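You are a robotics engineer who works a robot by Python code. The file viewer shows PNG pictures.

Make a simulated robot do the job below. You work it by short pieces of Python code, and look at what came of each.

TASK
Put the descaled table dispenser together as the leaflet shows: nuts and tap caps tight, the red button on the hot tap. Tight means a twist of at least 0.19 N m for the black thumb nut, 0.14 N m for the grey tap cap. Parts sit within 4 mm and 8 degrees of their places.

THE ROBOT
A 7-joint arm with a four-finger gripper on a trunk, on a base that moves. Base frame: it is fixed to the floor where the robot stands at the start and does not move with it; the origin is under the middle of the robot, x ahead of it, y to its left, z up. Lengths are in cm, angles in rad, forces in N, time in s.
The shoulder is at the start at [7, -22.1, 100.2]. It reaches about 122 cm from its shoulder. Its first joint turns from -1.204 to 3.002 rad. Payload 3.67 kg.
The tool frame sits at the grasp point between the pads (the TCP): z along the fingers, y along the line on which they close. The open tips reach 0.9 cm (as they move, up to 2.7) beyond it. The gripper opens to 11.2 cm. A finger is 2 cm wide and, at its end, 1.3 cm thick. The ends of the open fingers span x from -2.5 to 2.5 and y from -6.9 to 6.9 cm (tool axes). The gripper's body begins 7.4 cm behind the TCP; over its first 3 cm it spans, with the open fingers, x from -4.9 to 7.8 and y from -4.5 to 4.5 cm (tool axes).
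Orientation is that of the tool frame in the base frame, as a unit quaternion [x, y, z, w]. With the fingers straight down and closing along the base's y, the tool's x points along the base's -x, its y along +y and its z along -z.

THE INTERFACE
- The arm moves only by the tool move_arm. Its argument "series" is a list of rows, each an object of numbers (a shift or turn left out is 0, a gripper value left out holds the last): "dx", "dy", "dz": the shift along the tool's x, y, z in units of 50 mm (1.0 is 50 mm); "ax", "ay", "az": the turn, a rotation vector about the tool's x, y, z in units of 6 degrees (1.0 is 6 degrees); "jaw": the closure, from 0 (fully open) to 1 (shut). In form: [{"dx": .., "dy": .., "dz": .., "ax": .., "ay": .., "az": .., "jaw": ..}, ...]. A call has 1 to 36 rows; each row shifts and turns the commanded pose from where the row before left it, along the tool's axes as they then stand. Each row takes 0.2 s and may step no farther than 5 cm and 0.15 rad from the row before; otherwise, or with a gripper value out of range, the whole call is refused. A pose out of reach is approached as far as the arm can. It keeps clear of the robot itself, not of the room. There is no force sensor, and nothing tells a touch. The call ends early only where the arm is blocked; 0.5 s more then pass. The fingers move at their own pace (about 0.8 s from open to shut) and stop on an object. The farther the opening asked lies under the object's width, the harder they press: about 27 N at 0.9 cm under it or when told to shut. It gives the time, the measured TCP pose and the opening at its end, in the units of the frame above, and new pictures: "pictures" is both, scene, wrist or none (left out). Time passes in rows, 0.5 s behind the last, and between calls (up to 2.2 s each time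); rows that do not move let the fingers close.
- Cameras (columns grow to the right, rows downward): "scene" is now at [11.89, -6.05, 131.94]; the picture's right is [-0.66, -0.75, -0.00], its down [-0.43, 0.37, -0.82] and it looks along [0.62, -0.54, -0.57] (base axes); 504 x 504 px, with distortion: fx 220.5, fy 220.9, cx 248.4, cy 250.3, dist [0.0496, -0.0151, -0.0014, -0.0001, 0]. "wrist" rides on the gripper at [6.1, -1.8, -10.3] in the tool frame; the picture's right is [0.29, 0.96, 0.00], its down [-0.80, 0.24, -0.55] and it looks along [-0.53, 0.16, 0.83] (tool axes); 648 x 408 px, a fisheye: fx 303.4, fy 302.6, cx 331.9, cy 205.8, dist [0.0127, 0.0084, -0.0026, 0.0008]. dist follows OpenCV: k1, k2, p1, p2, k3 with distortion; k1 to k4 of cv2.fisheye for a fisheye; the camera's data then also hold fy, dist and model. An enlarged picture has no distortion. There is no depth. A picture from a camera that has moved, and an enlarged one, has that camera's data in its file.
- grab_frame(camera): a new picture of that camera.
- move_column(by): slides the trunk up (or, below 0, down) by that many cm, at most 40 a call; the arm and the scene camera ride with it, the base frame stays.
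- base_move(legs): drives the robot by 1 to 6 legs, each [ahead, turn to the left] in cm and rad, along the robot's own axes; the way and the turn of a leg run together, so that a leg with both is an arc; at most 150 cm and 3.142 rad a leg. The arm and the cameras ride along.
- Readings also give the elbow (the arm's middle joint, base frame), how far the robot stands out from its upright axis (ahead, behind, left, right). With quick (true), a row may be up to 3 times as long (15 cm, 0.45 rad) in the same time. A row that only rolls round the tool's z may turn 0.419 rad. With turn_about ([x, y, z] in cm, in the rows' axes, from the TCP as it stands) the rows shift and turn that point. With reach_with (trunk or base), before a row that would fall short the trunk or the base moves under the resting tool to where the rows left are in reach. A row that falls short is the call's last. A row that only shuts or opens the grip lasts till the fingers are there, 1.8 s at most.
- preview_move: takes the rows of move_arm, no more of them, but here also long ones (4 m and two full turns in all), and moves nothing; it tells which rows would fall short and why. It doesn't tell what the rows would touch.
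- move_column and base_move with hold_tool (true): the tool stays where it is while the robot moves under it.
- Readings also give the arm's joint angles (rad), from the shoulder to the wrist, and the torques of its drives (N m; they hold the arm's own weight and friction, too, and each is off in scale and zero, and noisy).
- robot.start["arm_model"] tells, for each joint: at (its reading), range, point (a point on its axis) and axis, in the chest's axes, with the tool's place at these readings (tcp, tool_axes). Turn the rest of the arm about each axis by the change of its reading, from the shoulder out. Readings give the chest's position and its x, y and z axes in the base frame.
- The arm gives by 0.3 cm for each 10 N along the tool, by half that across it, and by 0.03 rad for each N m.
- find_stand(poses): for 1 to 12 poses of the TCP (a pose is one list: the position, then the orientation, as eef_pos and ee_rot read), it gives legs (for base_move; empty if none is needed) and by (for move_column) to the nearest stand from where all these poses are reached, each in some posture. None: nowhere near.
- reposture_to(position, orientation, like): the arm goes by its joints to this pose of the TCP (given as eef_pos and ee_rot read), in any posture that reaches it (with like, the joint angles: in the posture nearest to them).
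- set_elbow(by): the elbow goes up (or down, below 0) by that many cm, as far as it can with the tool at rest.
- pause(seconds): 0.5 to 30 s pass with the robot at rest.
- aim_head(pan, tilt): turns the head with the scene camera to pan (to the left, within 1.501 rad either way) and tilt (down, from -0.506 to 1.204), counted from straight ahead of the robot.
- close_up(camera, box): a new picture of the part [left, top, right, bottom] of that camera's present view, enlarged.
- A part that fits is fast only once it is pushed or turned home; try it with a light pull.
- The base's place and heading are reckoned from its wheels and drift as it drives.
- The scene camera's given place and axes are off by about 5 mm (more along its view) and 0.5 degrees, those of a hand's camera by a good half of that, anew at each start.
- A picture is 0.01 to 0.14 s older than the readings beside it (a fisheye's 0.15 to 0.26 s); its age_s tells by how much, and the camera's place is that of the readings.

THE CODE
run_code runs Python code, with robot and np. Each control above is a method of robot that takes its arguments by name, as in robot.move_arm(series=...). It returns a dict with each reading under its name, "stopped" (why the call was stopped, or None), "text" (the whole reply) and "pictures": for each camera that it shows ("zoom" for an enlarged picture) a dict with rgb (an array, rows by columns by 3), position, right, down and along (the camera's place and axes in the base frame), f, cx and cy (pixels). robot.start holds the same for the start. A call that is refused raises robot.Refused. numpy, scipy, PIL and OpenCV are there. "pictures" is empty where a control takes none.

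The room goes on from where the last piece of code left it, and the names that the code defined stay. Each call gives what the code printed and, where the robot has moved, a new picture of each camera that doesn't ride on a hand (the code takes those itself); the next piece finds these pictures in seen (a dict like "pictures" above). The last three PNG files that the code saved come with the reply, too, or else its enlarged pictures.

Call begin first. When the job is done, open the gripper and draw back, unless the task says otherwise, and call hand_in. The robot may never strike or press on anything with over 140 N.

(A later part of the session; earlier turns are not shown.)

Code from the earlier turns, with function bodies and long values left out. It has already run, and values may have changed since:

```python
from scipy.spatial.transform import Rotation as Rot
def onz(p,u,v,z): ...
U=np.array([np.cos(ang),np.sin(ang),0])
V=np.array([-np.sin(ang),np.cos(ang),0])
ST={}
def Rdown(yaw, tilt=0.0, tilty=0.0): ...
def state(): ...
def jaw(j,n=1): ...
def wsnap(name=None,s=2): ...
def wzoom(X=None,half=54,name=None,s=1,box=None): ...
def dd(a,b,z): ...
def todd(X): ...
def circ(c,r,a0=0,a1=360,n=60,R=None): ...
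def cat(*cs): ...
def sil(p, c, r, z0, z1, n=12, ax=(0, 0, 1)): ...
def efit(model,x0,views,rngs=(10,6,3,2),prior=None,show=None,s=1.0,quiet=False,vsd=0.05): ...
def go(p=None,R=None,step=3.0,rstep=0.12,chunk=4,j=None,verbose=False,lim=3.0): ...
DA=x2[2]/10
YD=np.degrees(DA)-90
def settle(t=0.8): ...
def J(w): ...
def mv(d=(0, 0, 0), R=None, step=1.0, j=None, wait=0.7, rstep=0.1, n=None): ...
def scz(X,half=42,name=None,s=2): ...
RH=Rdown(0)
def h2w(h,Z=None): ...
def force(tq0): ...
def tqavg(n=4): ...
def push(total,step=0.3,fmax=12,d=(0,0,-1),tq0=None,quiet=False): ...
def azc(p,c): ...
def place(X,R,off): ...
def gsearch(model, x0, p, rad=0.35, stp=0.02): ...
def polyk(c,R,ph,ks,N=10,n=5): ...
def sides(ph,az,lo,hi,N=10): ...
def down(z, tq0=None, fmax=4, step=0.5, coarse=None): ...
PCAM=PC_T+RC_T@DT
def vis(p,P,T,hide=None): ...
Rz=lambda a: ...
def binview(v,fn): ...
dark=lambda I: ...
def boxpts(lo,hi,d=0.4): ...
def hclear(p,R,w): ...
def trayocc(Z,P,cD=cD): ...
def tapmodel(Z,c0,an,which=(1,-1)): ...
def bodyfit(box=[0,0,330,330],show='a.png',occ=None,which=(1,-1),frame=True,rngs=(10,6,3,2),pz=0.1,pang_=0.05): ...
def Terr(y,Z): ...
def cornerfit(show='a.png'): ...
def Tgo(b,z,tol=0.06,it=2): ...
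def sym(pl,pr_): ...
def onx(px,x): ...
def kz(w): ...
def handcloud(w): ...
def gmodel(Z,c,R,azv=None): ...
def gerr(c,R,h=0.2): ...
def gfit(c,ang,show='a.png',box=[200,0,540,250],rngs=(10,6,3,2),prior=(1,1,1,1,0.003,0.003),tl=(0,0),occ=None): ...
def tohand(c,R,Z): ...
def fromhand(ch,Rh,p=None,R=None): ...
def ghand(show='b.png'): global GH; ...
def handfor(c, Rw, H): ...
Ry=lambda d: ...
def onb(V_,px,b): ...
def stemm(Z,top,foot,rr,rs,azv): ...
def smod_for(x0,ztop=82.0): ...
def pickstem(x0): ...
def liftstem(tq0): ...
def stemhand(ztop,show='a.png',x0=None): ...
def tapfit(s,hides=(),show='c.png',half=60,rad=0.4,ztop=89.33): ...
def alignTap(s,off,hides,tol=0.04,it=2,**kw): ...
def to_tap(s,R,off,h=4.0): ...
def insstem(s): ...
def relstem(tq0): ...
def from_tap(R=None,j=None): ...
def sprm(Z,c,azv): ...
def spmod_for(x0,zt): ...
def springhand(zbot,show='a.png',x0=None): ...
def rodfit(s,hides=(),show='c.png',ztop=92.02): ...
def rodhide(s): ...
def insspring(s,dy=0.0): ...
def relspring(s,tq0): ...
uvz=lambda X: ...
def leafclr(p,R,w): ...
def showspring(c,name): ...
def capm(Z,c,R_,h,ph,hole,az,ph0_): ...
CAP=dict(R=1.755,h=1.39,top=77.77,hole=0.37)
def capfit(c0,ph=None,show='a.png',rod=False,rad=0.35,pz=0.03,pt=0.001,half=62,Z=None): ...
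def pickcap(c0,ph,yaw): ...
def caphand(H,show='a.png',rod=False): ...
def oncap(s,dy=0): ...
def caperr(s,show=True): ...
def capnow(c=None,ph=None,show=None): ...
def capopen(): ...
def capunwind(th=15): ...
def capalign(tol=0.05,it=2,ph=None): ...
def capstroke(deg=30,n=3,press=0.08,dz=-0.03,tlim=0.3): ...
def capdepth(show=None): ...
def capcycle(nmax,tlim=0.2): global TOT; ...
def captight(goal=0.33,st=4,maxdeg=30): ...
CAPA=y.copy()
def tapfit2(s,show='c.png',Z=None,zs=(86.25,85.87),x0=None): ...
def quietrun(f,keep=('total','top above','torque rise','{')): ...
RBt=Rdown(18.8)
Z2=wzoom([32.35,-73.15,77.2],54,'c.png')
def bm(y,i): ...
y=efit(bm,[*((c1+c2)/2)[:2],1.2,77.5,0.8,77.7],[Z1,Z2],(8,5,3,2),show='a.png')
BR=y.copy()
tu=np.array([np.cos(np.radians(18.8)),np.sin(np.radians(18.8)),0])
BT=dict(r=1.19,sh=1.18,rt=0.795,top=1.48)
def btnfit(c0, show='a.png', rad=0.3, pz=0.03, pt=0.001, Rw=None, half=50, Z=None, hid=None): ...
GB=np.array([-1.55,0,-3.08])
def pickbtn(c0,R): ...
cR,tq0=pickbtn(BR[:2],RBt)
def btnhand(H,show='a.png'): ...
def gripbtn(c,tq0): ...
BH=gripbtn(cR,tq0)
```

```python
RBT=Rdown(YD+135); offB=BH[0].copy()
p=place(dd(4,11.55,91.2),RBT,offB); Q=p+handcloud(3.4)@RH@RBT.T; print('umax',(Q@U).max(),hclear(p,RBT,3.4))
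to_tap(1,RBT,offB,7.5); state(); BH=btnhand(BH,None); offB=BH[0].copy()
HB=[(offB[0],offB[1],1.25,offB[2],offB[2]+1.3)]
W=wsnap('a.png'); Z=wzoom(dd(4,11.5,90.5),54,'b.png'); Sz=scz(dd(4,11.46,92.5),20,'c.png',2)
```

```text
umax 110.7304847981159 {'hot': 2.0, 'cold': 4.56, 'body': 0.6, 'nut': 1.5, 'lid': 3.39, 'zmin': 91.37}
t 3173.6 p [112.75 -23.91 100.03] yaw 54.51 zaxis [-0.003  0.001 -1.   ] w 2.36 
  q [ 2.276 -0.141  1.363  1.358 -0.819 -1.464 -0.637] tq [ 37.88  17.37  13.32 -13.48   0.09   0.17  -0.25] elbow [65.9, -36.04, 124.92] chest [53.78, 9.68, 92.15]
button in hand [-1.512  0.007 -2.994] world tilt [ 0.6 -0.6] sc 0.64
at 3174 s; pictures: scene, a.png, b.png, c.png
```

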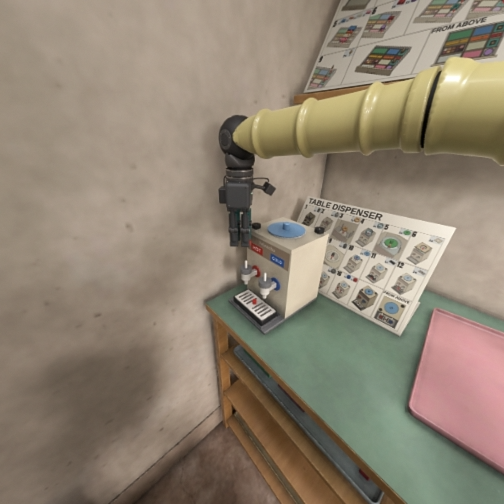

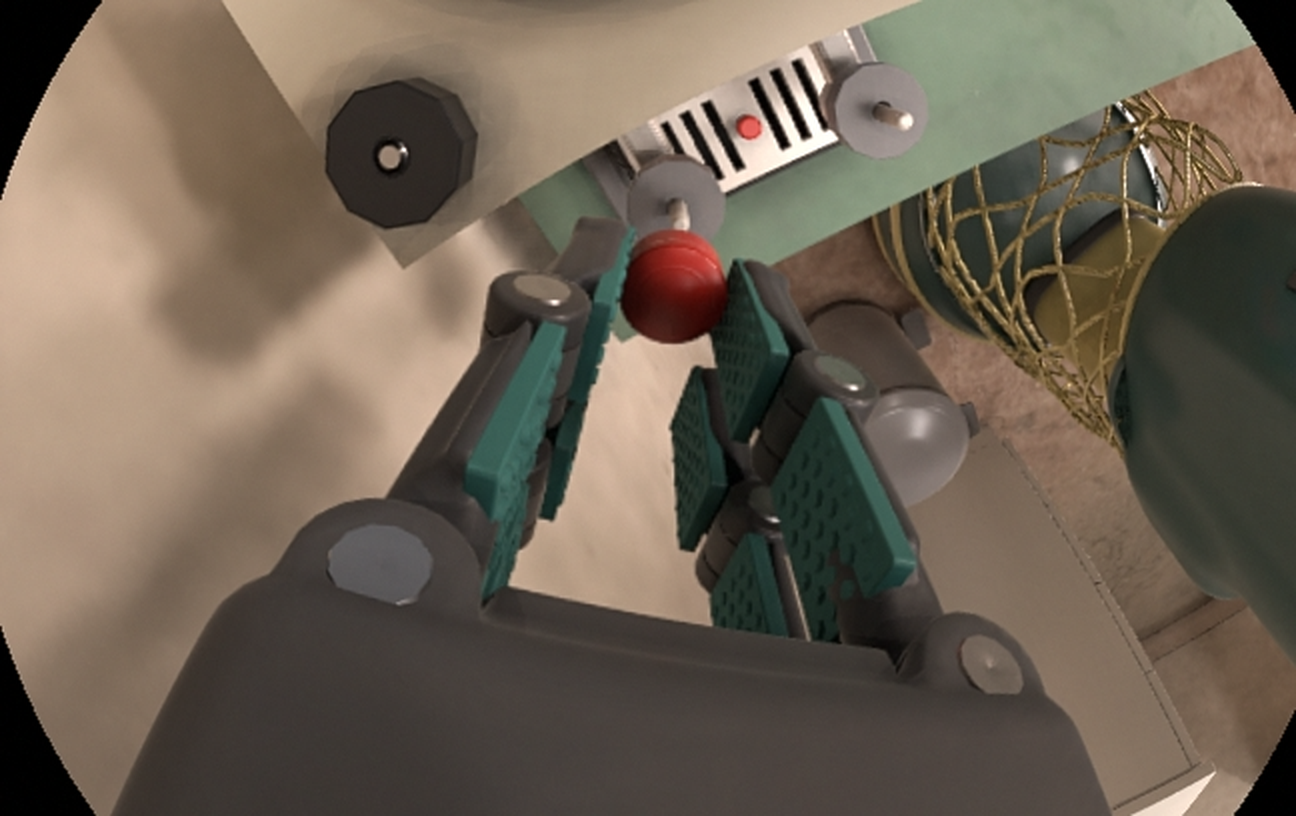

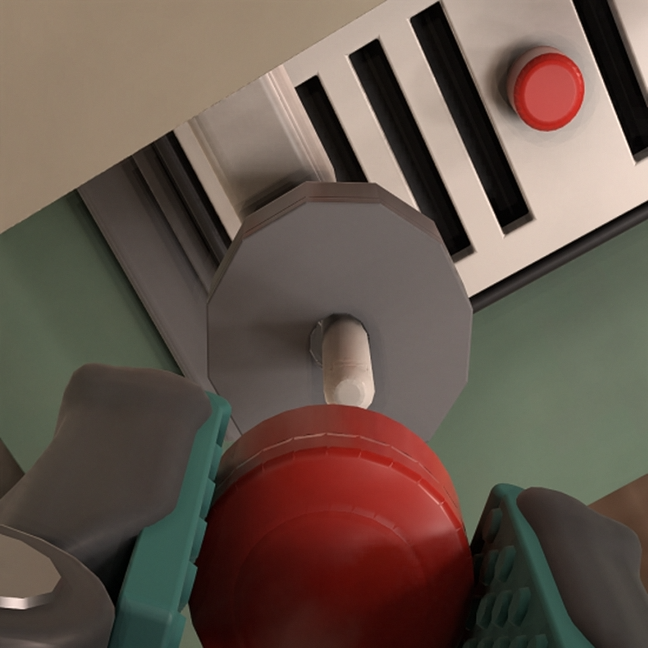

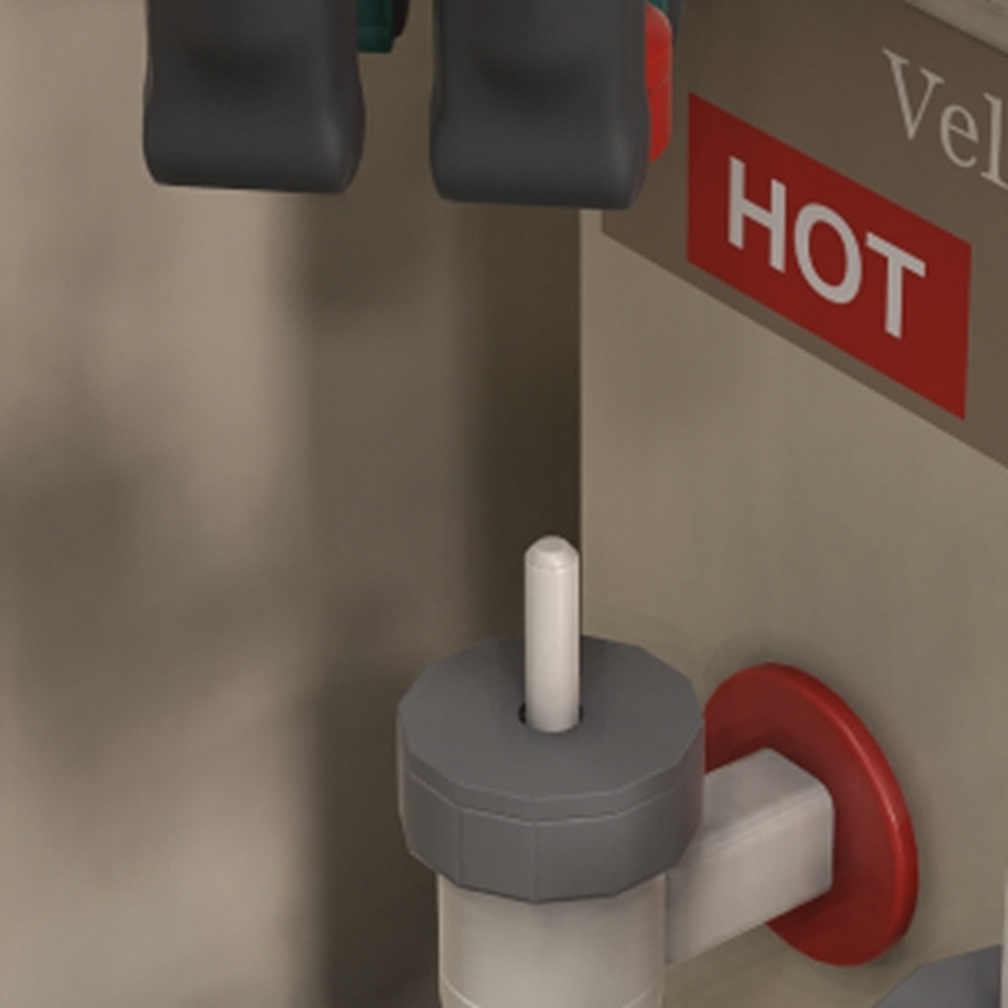

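```python
def hidemask(Z,P,hides):
    ok=np.ones(len(P),bool); Ph=(P-Z['TP'])@Z['TR']@RH; cp=RH@PCAM
    for (hx,hy,r,z0,z1) in hides:
        for z in np.linspace(z0,z1,8):
            t=(z-cp[2])/(Ph[:,2]-cp[2]); Q=cp+(Ph-cp)*t[:,None]; ok&=~((Ph[:,2]<z)&(np.hypot(Q[:,0]-hx,Q[:,1]-hy)<r))
    return ok
def capfit2(c0,ph,hides,show='a.png',Z=None,rad=0.3):
    c0=np.array(c0,float)
    if Z is None: W=wsnap(); Z=wzoom(c0+[0,0,0.3],54)
    az=azc(Z,c0[:2]); s2=sides(ph,az,0,50,12)
    def full(c,p):
        A,T=cat(polyk([0,0,0],CAP['R'],p,range(12),12,5),polyk([0,0,-CAP['h']],CAP['R'],p,s2,12,4)); return A+c,T
    P,T=full(c0,ph); ok=vis(Z,P,T)&hidemask(Z,P,hides)
    x,sc=gsearch(lambda y:tuple(a[ok] for a in full(np.r_[y[:2],c0[2]],ph)),c0[:2],Z,rad,0.02)
    y=efit(lambda y,i:tuple(a[ok] for a in full(y[:3],y[3])),[*x,c0[2],ph],[Z],(4,3,2),prior=[1,1,0.03,0.05],show=show,quiet=True); ST['Z']=Z; ST['sc']=sc; ST['n']=ok.sum(); return y
def rodtop(c,Z,hides,show='b.png',h=2.40):
    az=azc(Z,c[:2]); zt=c[2]+h
    def full(y):
        q=np.array([y[0],y[1],zt]); return cat(sil(Z,q[:2],0.295,zt-1.0,zt-0.3,6),circ(q,0.168,n=12),circ(q-[0,0,0.25],0.295,az-70,az+70,8))
    P,T=full(c[:2]); ok=vis(Z,P,T)&hidemask(Z,P,hides); fn=lambda y:tuple(a[ok] for a in full(y))
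    x,sc=gsearch(fn,c[:2],Z,0.22,0.01); y=efit(lambda y,i:fn(y),x,[Z],(3,2),show=show,quiet=True); return y,sc,ok.sum()
yc=capfit2(dd(4,11.53,89.62),CAPA[3],HB); Z=ST['Z']; print(todd(yc[:3]),np.degrees(yc[3])%30,ST['sc'],ST['n'])
yr,sc,n=rodtop(yc,Z,HB); print(todd(np.r_[yr,0]),sc,n); ROFF=yr-yc[:2]; print('rod offset (a,b)',(Rz(-DA)@np.r_[ROFF,0])[:2],'button err',yr-h2w(offB,Z)[:2])
```

```text
[ 3.902 11.679 89.612] 26.01725594418961 0.9262462259598095 51
[ 3.81  11.663  0.   ] 0.6054802437863409 26
rod offset (a,b) [-0.092 -0.016] button err [-0.233  0.23 ]
at 3174 s; pictures: a.png, b.png
```

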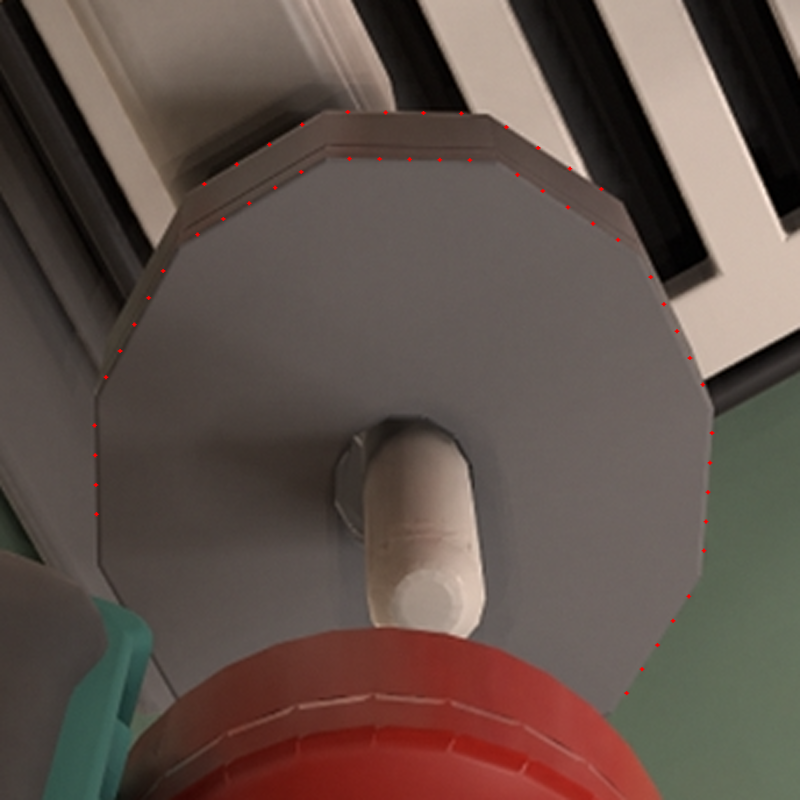

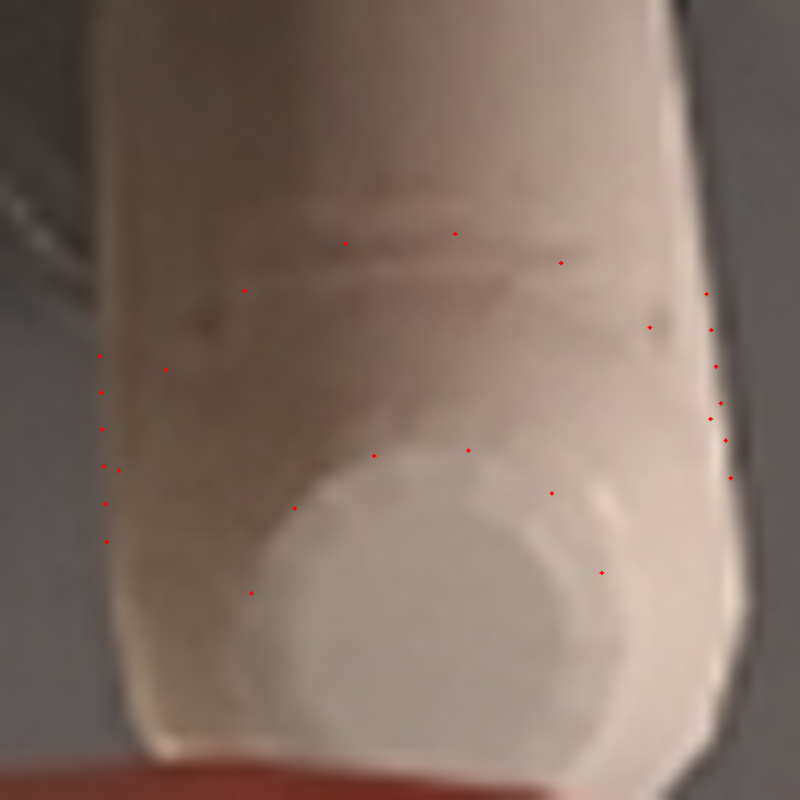

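```python
def btnalign(yc,tol=0.04,it=2,k_=0.8,show=None):
    tq=ST['tq'].copy()
    for k in range(it+1):
        yc=capfit2(np.r_[yc[:2],89.62],yc[3],HB,show); Z=ST['Z']; hp=h2w(offB,Z); e=yc[:2]+k_*ROFF-hp[:2]
        print('cap',todd(yc[:3]),'%.2f'%ST['sc'],ST['n'],'err',e,'button above cap %.2f'%(hp[2]-yc[2]),'tilt',(Z['TR'][:2,2]*1000).round(1))
        if np.linalg.norm(e)<tol or k==it: break
        mv(np.r_[0.8*e,0])
        if np.linalg.norm(force(tq)[:3])>3.5: print('contact while aligning',force(tq)[:3]); mv(np.r_[-0.8*e,0]); break
    return yc,hp[2]-yc[2]
yc,h=btnalign(yc,0.08,1)
down(ST['p'][2]-(h-4.3),step=0.6,fmax=2.5); yc,h=btnalign(yc,0.06,2)
BH=btnhand(BH,None); offB=BH[0].copy()
down(ST['p'][2]-(h-2.75),step=0.4,fmax=2.5); yc,h=btnalign(yc,0.04,3,show='a.png'); print(hclear(ST['p'],ST['R'],2.4)); Sz=scz(dd(4,11.46,92),14,'c.png',2)
```

```text
cap [ 3.9   11.681 89.618] 0.91 51 err [-0.217  0.238] button above cap 7.36 tilt [-1.2 -0.4]
cap [ 3.945 11.668 89.608] 0.87 51 err [-0.056  0.038] button above cap 7.39 tilt [-1.4  0.4]
cap [ 4.02  11.656 89.614] 0.84 44 err [-0.076 -0.015] button above cap 4.21 tilt [-1.6  0.3]
cap [ 3.932 11.733 89.604] 0.92 42 err [-0.045  0.116] button above cap 4.26 tilt [-1.1  0.3]
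cap [ 3.837 11.734 89.625] 0.86 42 err [-0.005 -0.027] button above cap 4.31 tilt [-1.7  0.9]
button in hand [-1.514  0.013 -2.997] world tilt [ 0.9 -0.6] sc 0.63
cap [ 3.87  11.72  89.629] 0.83 38 err [ 0.143 -0.039] button above cap 2.82 tilt [-0.4  0.3]
cap [ 3.912 11.673 89.623] 0.89 35 err [-0.015  0.053] button above cap 2.76 tilt [-1.3  0.2]
cap [ 3.95  11.703 89.617] 0.84 38 err [-0.107 -0.047] button above cap 2.75 tilt [-1.6  1.4]
cap [ 3.927 11.717 89.618] 0.85 37 err [-0.029 -0.088] button above cap 2.71 tilt [-1.5 -0.1]
{'hot': 3.13, 'cold': 5.34, 'body': 1.27, 'nut': 2.04, 'lid': 4.55, 'zmin': 92.53}
at 3190 s; pictures: scene, a.png, c.png
```

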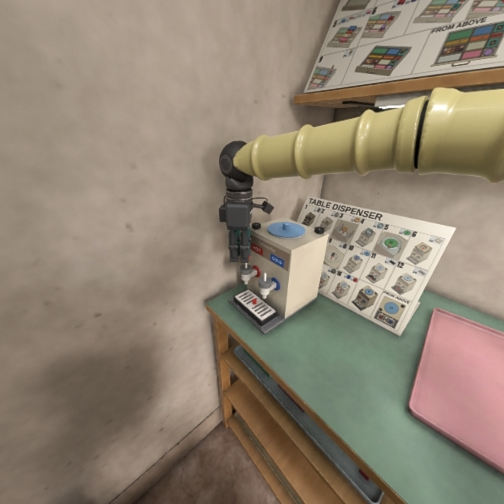

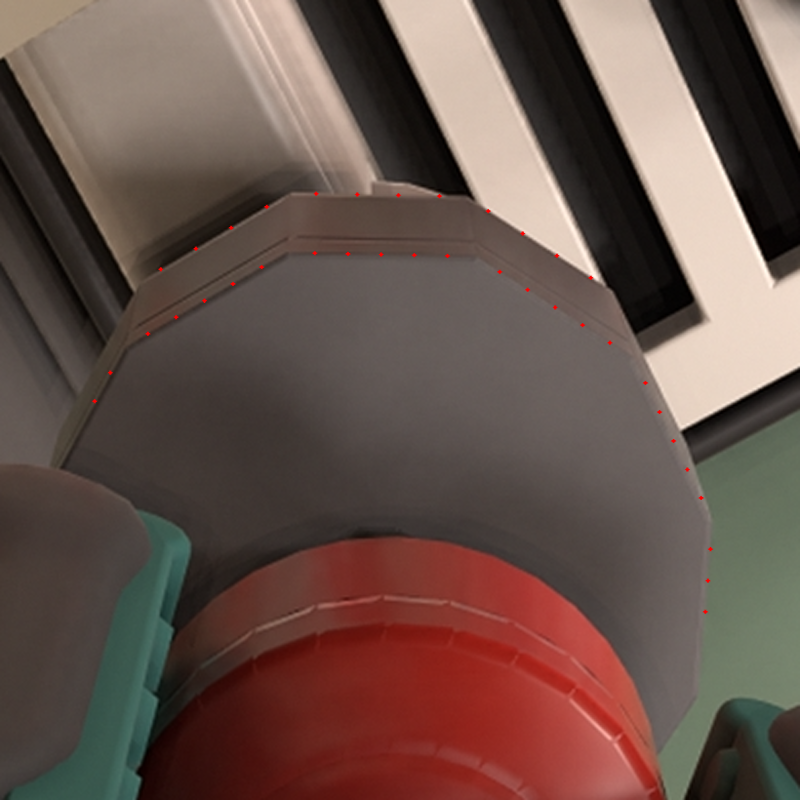

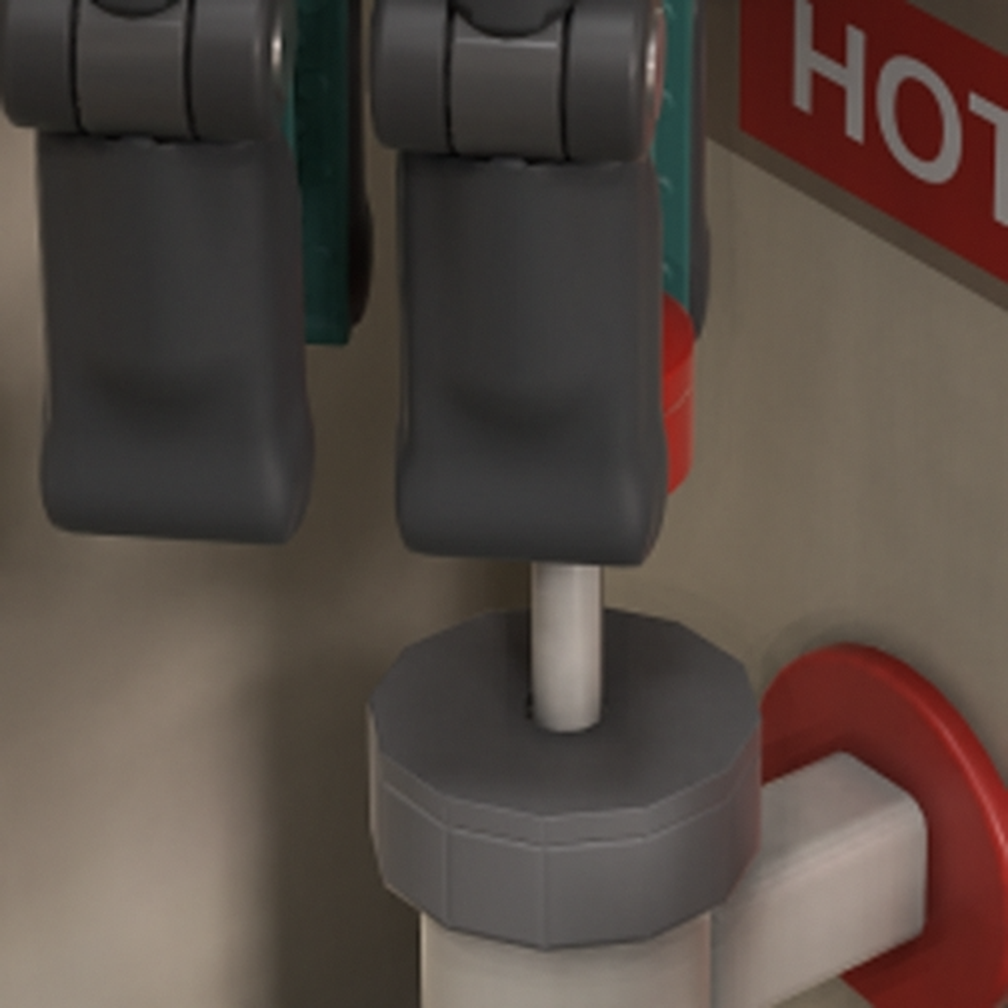

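```python
mv([-0.015,-0.05,-0.15]); yc,h=btnalign(yc,0.05,1)
tq0=tqavg(2); push(1.1,0.12,fmax=3,tq0=tq0); yc,h=btnalign(yc,0.05,0,show='a.png')
```

```text
cap [ 3.881 11.727 89.628] 0.88 35 err [0.021 0.037] button above cap 2.70 tilt [-1.4  0.5]
  cmd 0.11 went 0.29 p [112.61 -23.67  95.11] F [0.1 0.  0.2] M [-0.02  0.    0.  ] w 2.36
  cmd 0.22 went 0.40 p [112.65 -23.65  95.  ] F [0.3 0.1 0.1] M [-0.03  0.03  0.01] w 2.36
  cmd 0.33 went 0.54 p [112.61 -23.75  94.86] F [ 0.   0.2 -0.1] M [-0.05  0.01  0.01] w 2.36
  cmd 0.44 went 0.65 p [112.55 -23.67  94.75] F [ 0.1 -0.   0.3] M [-0.01 -0.03  0.01] w 2.36
  cmd 0.55 went 0.75 p [112.67 -23.75  94.65] F [ 0.1 -0.   0.2] M [ 0.   -0.    0.01] w 2.36
  cmd 0.66 went 0.78 p [112.6  -23.84  94.62] F [ 0.2 -0.   0.2] M [-0.02  0.01  0.02] w 2.36
  cmd 0.77 went 0.77 p [112.6  -23.84  94.63] F [-0.2 -0.1  0.1] M [-0.03 -0.06 -0.  ] w 2.36
  cmd 0.88 went 0.98 p [112.55 -23.67  94.42] F [-0.1  0.1  0.1] M [-0.03 -0.01  0.  ] w 2.36
  cmd 0.99 went 1.08 p [112.58 -23.7   94.32] F [-0.1 -0.   0.1] M [-0.02 -0.02 -0.  ] w 2.36
  cmd 1.10 went 1.25 p [112.48 -23.73  94.15] F [ 0.2  0.3 -0.9] M [-0.07  0.01 -0.  ] w 2.36
cap [ 3.869 11.724 89.612] 0.85 32 err [0.025 0.052] button above cap 1.54 tilt [-1.4  0.8]
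at 3202 s; pictures: scene, a.png
```

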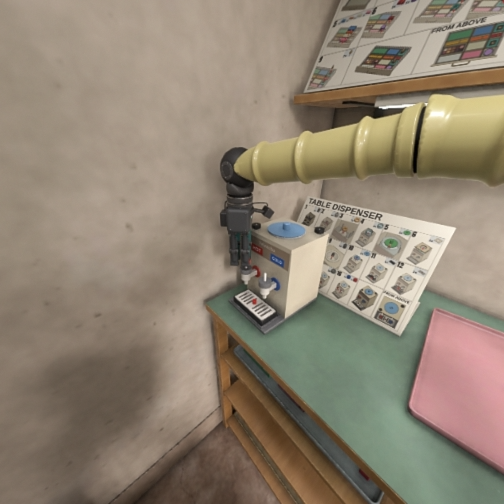

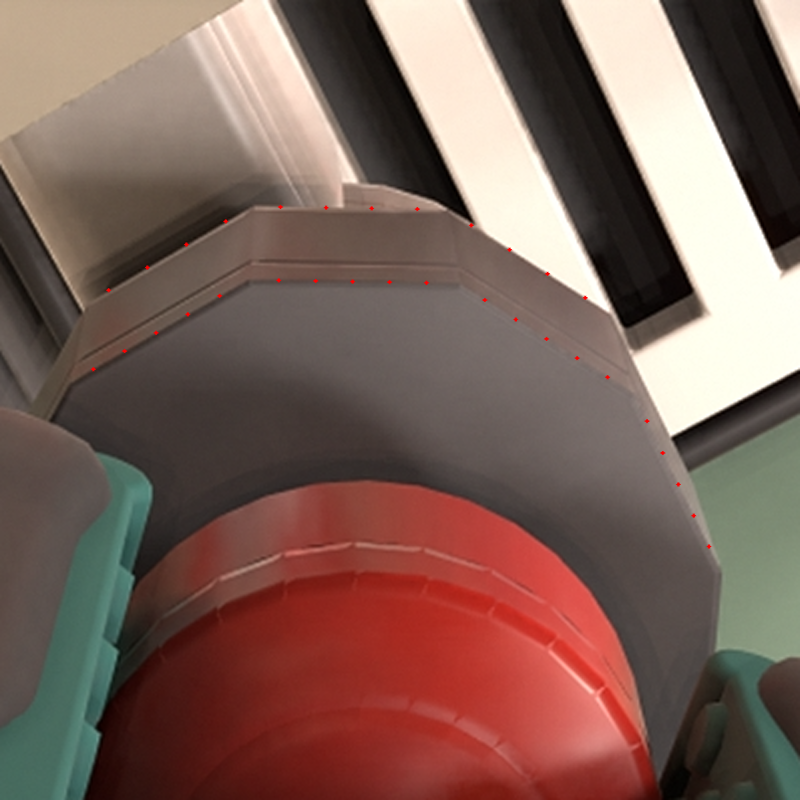

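```python
print(hclear(ST['p'],ST['R'],2.4))
for k in range(8):
    mv([0,0,-0.12],wait=0.5); F=force(tq0); y_=capfit2(np.r_[yc[:2],89.62],yc[3],HB,None); Z=ST['Z']; c,Rw=fromhand(*BH); cb,Rb=btnfit(c,None,rad=0.1,pz=0.1,pt=0.3,Rw=Rw); 
    print('F',F[:3].round(1),'p',ST['p'],'button above cap %.2f (hand %.2f)'%(cb[2]-y_[2],h2w(offB,Z)[2]-y_[2]),'off',(cb[:2]-y_[:2]).round(2),'tilt',np.degrees(Rb[:2,2]).round(1),ST['w'])
    if F[2]<-17: break
Sz=scz(dd(4,11.46,91),14,'c.png',2)
```

```text
{'hot': 1.88, 'cold': 4.54, 'body': 1.03, 'nut': 1.68, 'lid': 3.3, 'zmin': 91.28}
F [ 0.7  0.1 -3. ] p [112.63 -23.81  94.29] button above cap 1.63 (hand 1.65) off [-0.08 -0.02] tilt [ 1.1 -0.5] 2.36
F [ 0.4  0.3 -6.4] p [112.63 -23.81  94.27] button above cap 1.61 (hand 1.63) off [-0.08 -0.02] tilt [ 1.1 -0.5] 2.36
F [ 0.3  0.3 -8.6] p [112.61 -23.81  94.27] button above cap 1.61 (hand 1.62) off [-0.09 -0.03] tilt [ 0.9 -0.3] 2.36
F [  0.4   0.2 -11. ] p [112.6  -23.8   94.26] button above cap 1.58 (hand 1.61) off [-0.1  -0.02] tilt [ 1.  -0.2] 2.36
F [  0.5   0.3 -13.1] p [112.59 -23.8   94.26] button above cap 1.58 (hand 1.61) off [-0.11 -0.02] tilt [ 0.9 -0.2] 2.36
F [ -0.1  -0.2 -14.7] p [112.62 -23.7   94.06] button above cap 1.53 (hand 1.55) off [-0.15 -0.06] tilt [ 0.4 -0.9] 2.36
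F [ -0.3   0.1 -14.8] p [112.51 -23.69  94.04] button above cap 1.52 (hand 1.43) off [-0.15 -0.04] tilt [ 0.6 -0.7] 2.37
F [  0.3   0.3 -13.2] p [112.62 -23.6   93.83] button above cap 1.34 (hand 1.19) off [-0.05  0.09] tilt [1.1 0.4] 2.34
at 3210 s; pictures: scene, c.png
```

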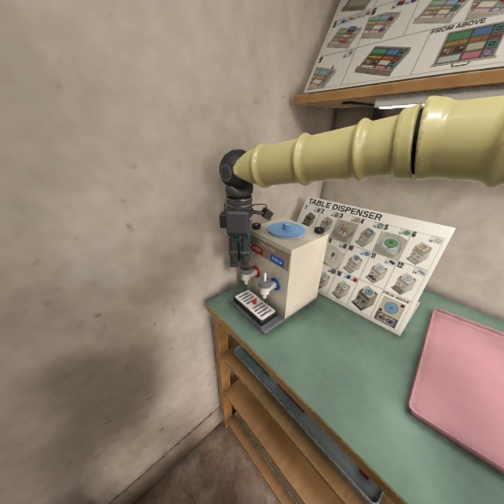

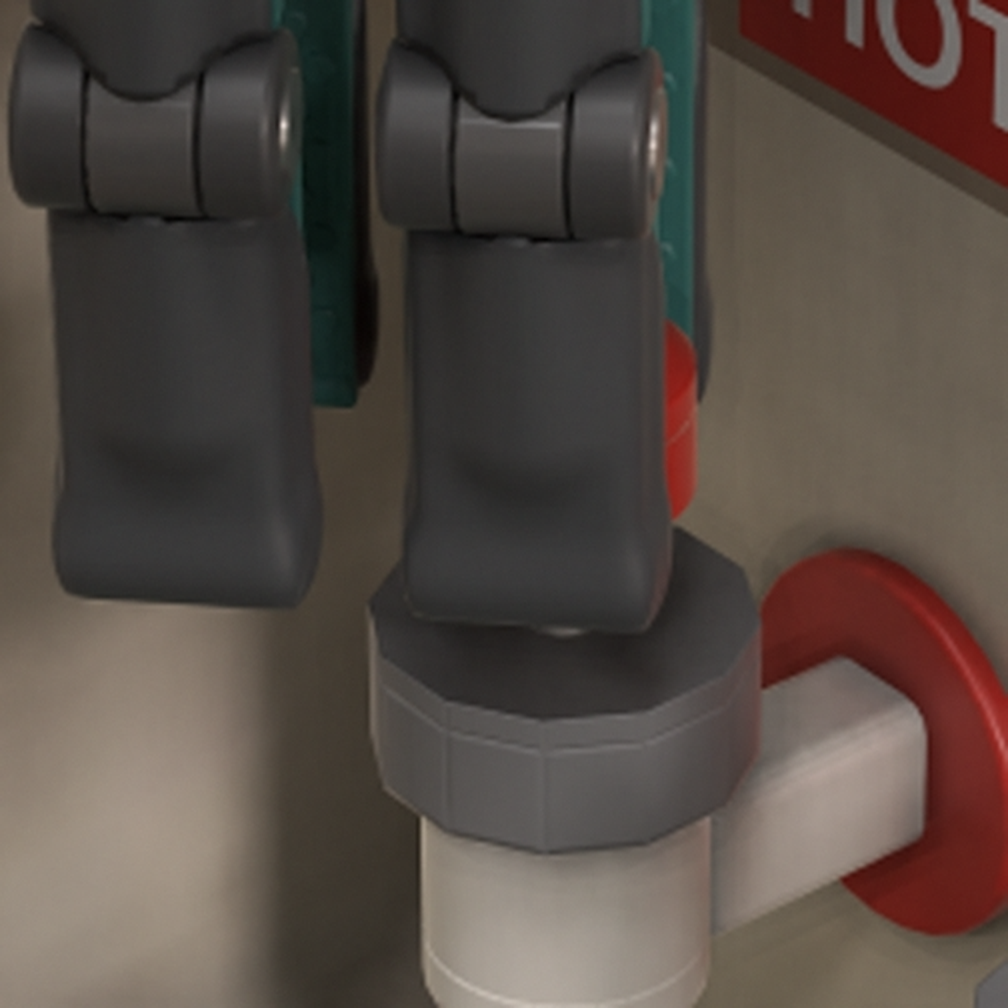

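```python
mv([0,0,0.55]); tqavg(2); print(force(tq0)[:3].round(1),ST['p'])
jaw(J(2.9)); jaw(J(3.3)); settle(0.6); print(hclear(ST['p'],ST['R'],3.3))
def btnontap(yc,show='a.png',h0=1.55):
    W=wsnap(); Z=wzoom(np.r_[yc[:2],91.0],54); hb=tohand(np.r_[yc[:2],89.62+h0],np.eye(3),Z)[0]
    y_=capfit2(np.r_[yc[:2],89.62],yc[3],[(hb[0],hb[1],1.3,hb[2],hb[2]+1.3)],None,Z=Z)
    cb,Rb=btnfit(np.r_[y_[:2],y_[2]+h0],show,rad=0.25,pz=0.3,pt=0.05,Z=Z)
    print('button above cap %.2f'%(cb[2]-y_[2]),'off',(cb[:2]-y_[:2]).round(2),'tilt',np.degrees(Rb[:2,2]).round(1),'sc %.2f'%ST['sc']); return y_,cb
yc,cb=btnontap(yc); mv([0,0,3.0]); yc,cb=btnontap(yc); Sz=scz(dd(4,11.46,91),14,'c.png',2)
```

```text
[ 0.1  0.1 -1.3] [112.63 -23.61  93.88]
{'hot': 1.58, 'cold': 4.4, 'body': 0.78, 'nut': 1.44, 'lid': 3.0, 'zmin': 90.97}
button above cap 1.59 off [-0.08  0.01] tilt [ 0.  -0.2] sc 0.76
button above cap 1.55 off [-0.08  0.02] tilt [ 0.  -0.1] sc 0.76
at 3216 s; pictures: scene, a.png, c.png
```

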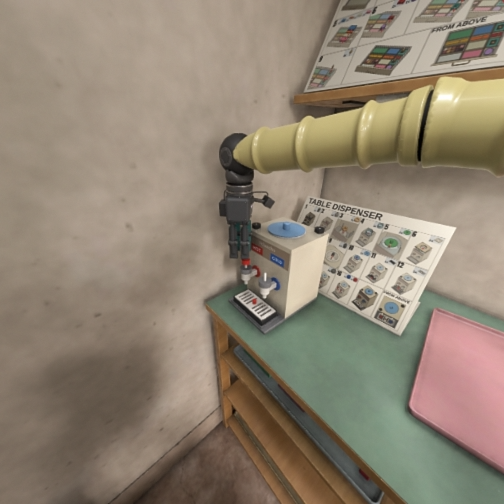

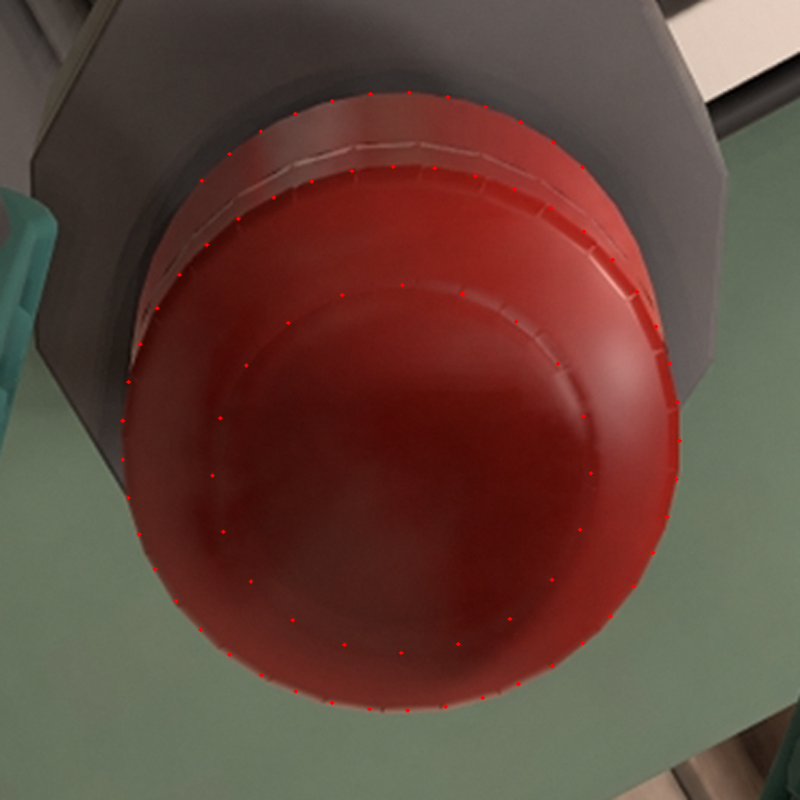

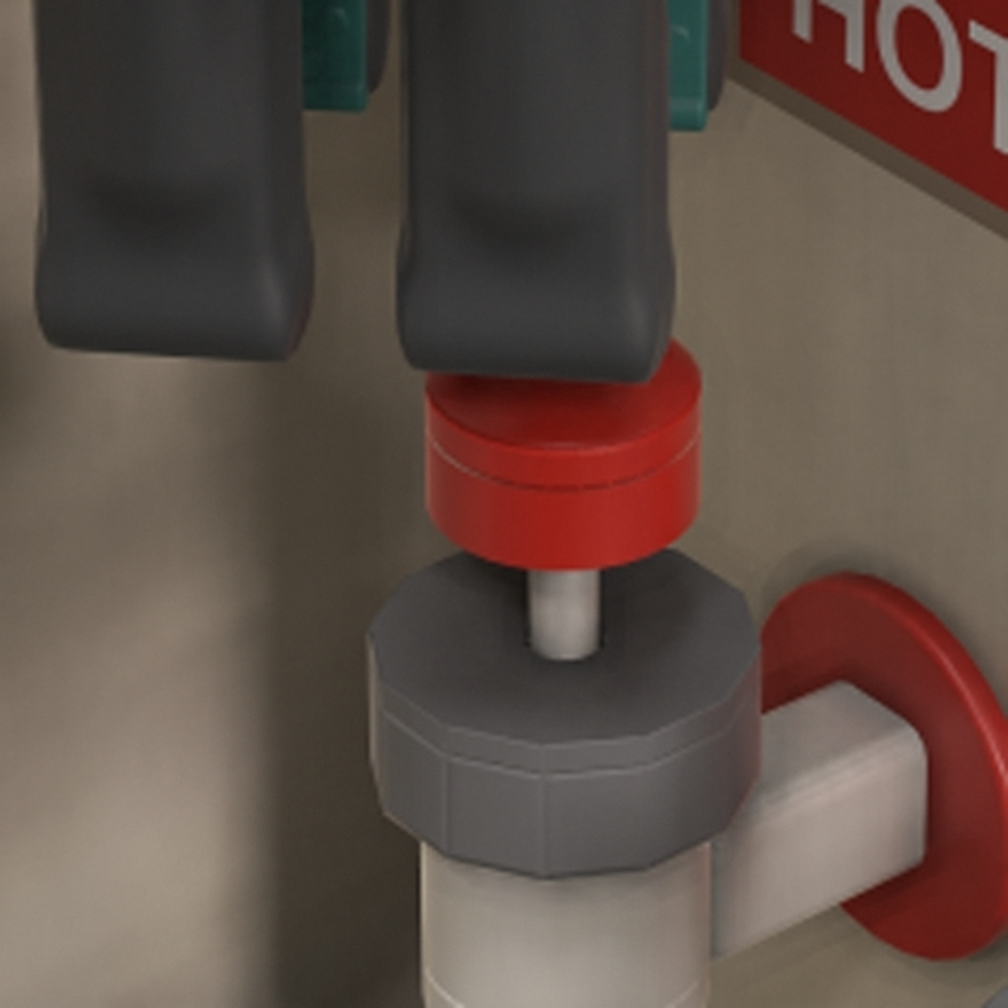

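```python
def regrab(yc):
    yc,cb=btnontap(yc,None)
    for dz in(1.2,0.0):
        e=cb+[0,0,dz]-h2w(GB,ST['Z']); print('err',e.round(2))
        if np.linalg.norm(e[:2])>0.05: mv(np.r_[0.85*e[:2],0])
        down(ST['p'][2]+e[2],step=0.4,fmax=2.5); yc,cb=btnontap(yc,None)
    e=cb-h2w(GB,ST['Z']); print('err',e.round(2))
    if np.linalg.norm(e[:2])>0.08: mv(np.r_[0.8*e[:2],0])
    tq=tqavg(3); jaw(J(2.7)); settle(0.5); jaw(J(2.3)); jaw(1); settle(0.6); tqavg(2); print('w',ST['w'],force(tq)[:3].round(1)); return yc,tq
yc,tq0=regrab(yc); yc,cb=btnontap(yc,None); z0=ST['p'][2]
for k in range(6):
    mv([0,0,0.1],wait=0.5); tqavg(2); F=force(tq0); print('up %.2f'%(ST['p'][2]-z0),'F',F[:3].round(1),end=' '); yc,cb=btnontap(yc,None,h0=cb[2]-yc[2]+0.05)
    if F[2]>2.0: break
Sz=scz(dd(4,11.46,91),14,'c.png',2)
```

```text
button above cap 1.55 off [-0.08  0.02] tilt [ 0.  -0.1] sc 0.76
err [ 0.03  0.09 -1.28]
button above cap 1.45 off [-0.08  0.03] tilt [-0. -0.] sc 0.78
err [ 0.03  0.02 -1.2 ]
button above cap 1.53 off [-0.08  0.02] tilt [ 0.1 -0.1] sc 0.75
err [ 0.09 -0.01 -0.01]
w 2.31 [ 0.  -0.1 -0.4]
button above cap 1.52 off [-0.04 -0.03] tilt [ 0.1 -0.2] sc 0.69
up 0.06 F [-0.1  0.   0.3] button above cap 1.58 off [-0.03 -0.05] tilt [ 0.1 -0.2] sc 0.67
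up 0.06 F [-0.1  0.1  0.2] button above cap 1.59 off [-0.03 -0.05] tilt [ 0.1 -0.2] sc 0.69
up 0.10 F [0.1 0.1 2.1] button above cap 1.60 off [-0.01  0.  ] tilt [ 0.  -0.2] sc 0.67
at 3236 s; pictures: scene, c.png
```

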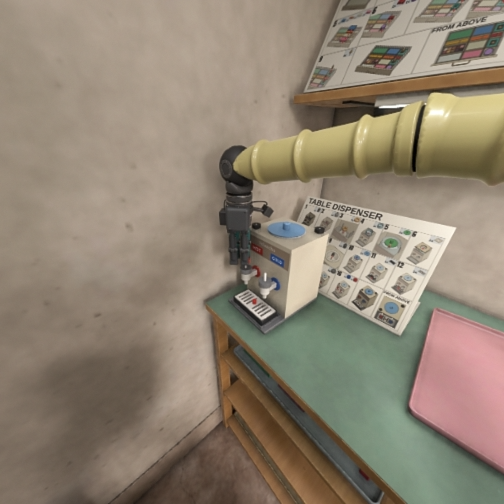

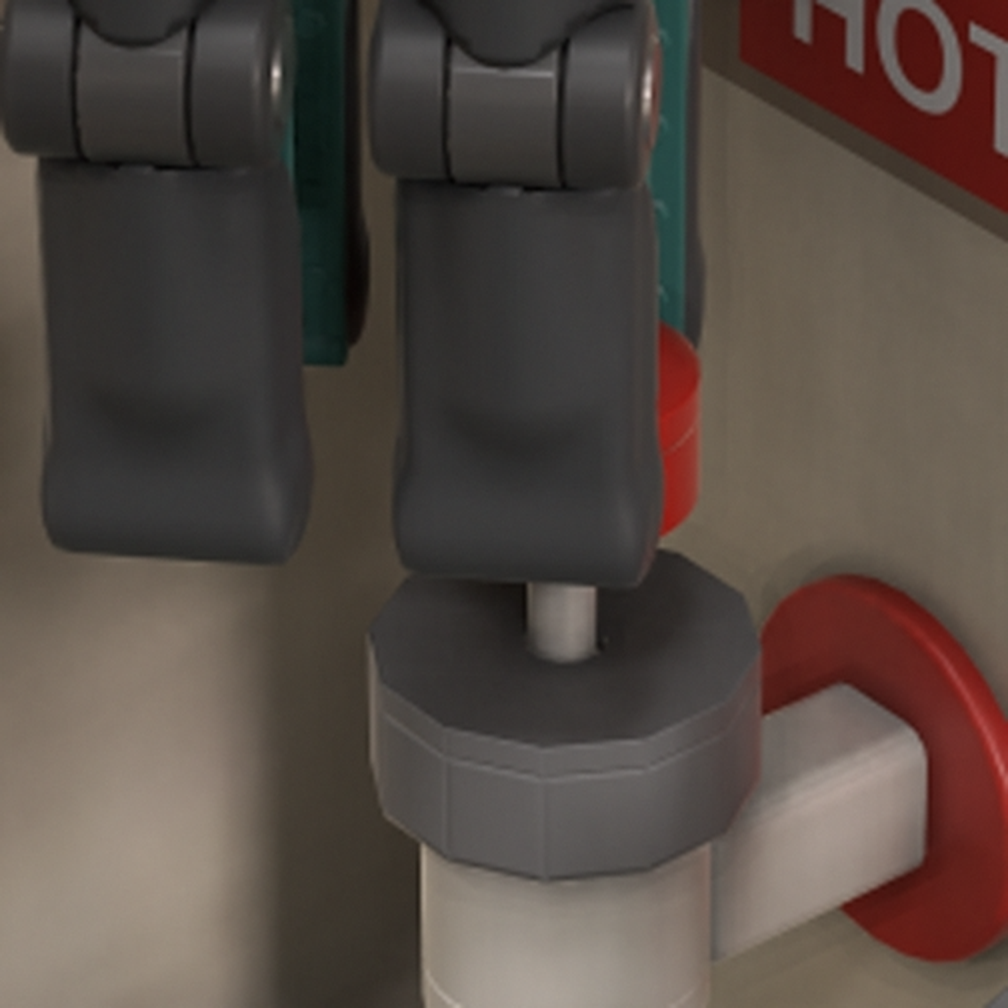

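```python
mv([0,0,0.09],wait=0.5); tqavg(2); F=force(tq0); print('up %.2f'%(ST['p'][2]-z0),'F',F[:3].round(1),end=' '); yc,cb=btnontap(yc,None,h0=1.6)
mv([0,0,-0.39]); tqavg(2); print(force(tq0)[:3].round(1)); push(0.45,0.15,fmax=8,tq0=tq0); yc,cb=btnontap(yc,None)
F=force(tq0); mv([0,0,-F[2]/21]); tqavg(2); print(force(tq0)[:3].round(1))
jaw(J(2.9)); jaw(J(3.3)); settle(0.6); mv([0,0,3.0]); yc,cb=btnontap(yc); YCH=yc.copy()
```

```text
up 0.11 F [-0.2 -0.4  4.6] button above cap 1.68 off [ 0.01 -0.03] tilt [ 0.  -0.3] sc 0.63
[-0.1  0.  -2.5]
  cmd 0.15 went 0.01 p [112.59 -23.58  94.29] F [ 0.3  0.1 -4.4] M [-0.02  0.06  0.  ] w 2.31
  cmd 0.30 went 0.02 p [112.63 -23.52  94.28] F [ 0.2  0.3 -6.3] M [ 0.1  -0.05 -0.01] w 2.31
  cmd 0.45 went 0.08 p [112.59 -23.56  94.22] F [  0.    0.3 -10.6] M [ 0.14  0.14 -0.02] w 2.31
button above cap 1.43 off [-0.07  0.06] tilt [0.1 0. ] sc 0.68
[ 0.  -0.1 -0.9]
button above cap 1.56 off [-0.07  0.02] tilt [-0.  -0.1] sc 0.79
at 3249 s; pictures: scene, a.png
```

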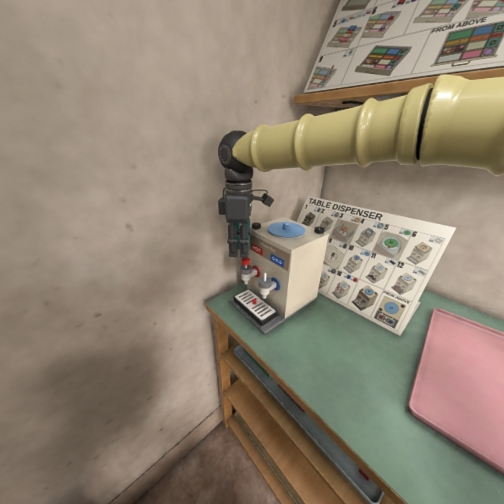

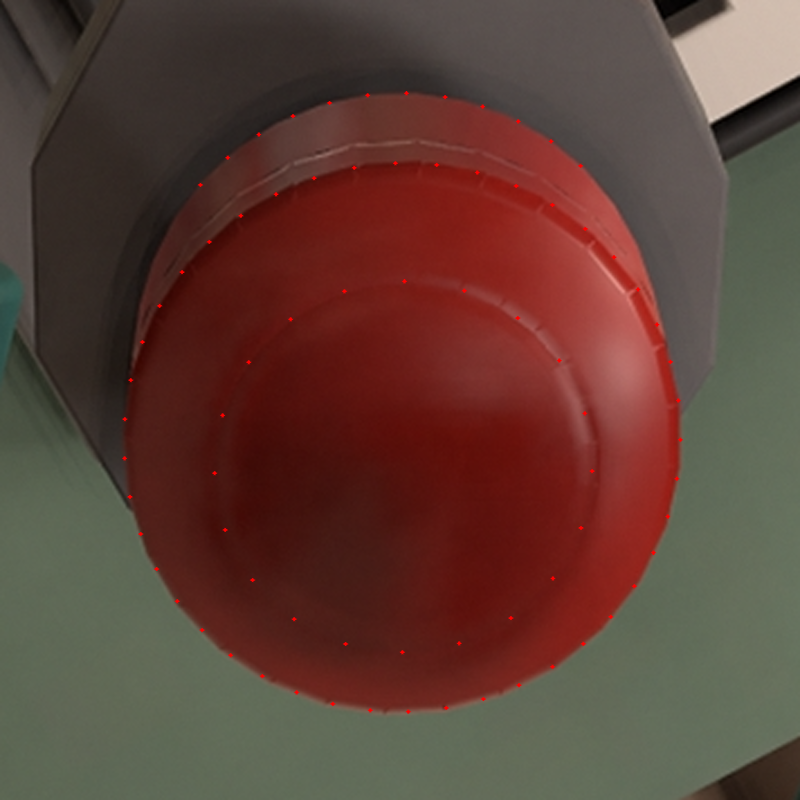

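```python
cb0=np.array([64.9,-72.3,76.38]); print(cb0@U,cb0@V)
for yaw in(-71,-30,0,18.8,55):
    R=Rdown(yaw); print(yaw,leafclr(place(cb0,R,GB),R,3.4))
R=Rdown(18.8); from_tap(R); p=place([64.9,-72.3,82.0],R,GB); go([p[0],p[1],95],R); go(p,R); settle(); W=wsnap('b.png')
c,_=btnfit(cb0,'a.png',rad=0.45); print(c,ST['sc'])
```

```text
48.74342898247192 -84.04390597200202
-71 {'hand': np.float64(16.7), 'ball': np.float64(14.6), 'vmin': np.float64(-90.7), 'umax': np.float64(53.2)}
-30 {'hand': np.float64(14.8), 'ball': np.float64(13.7), 'vmin': np.float64(-90.1), 'umax': np.float64(55.2)}
0 {'hand': np.float64(13.9), 'ball': np.float64(13.3), 'vmin': np.float64(-88.8), 'umax': np.float64(55.5)}
18.8 {'hand': np.float64(14.2), 'ball': np.float64(13.2), 'vmin': np.float64(-88.6), 'umax': np.float64(55.4)}
55 {'hand': np.float64(14.1), 'ball': np.float64(13.6), 'vmin': np.float64(-91.4), 'umax': np.float64(55.1)}
[ 64.856 -72.404  76.319] 0.8372643476735689
at 3262 s; pictures: scene, b.png, a.png
```

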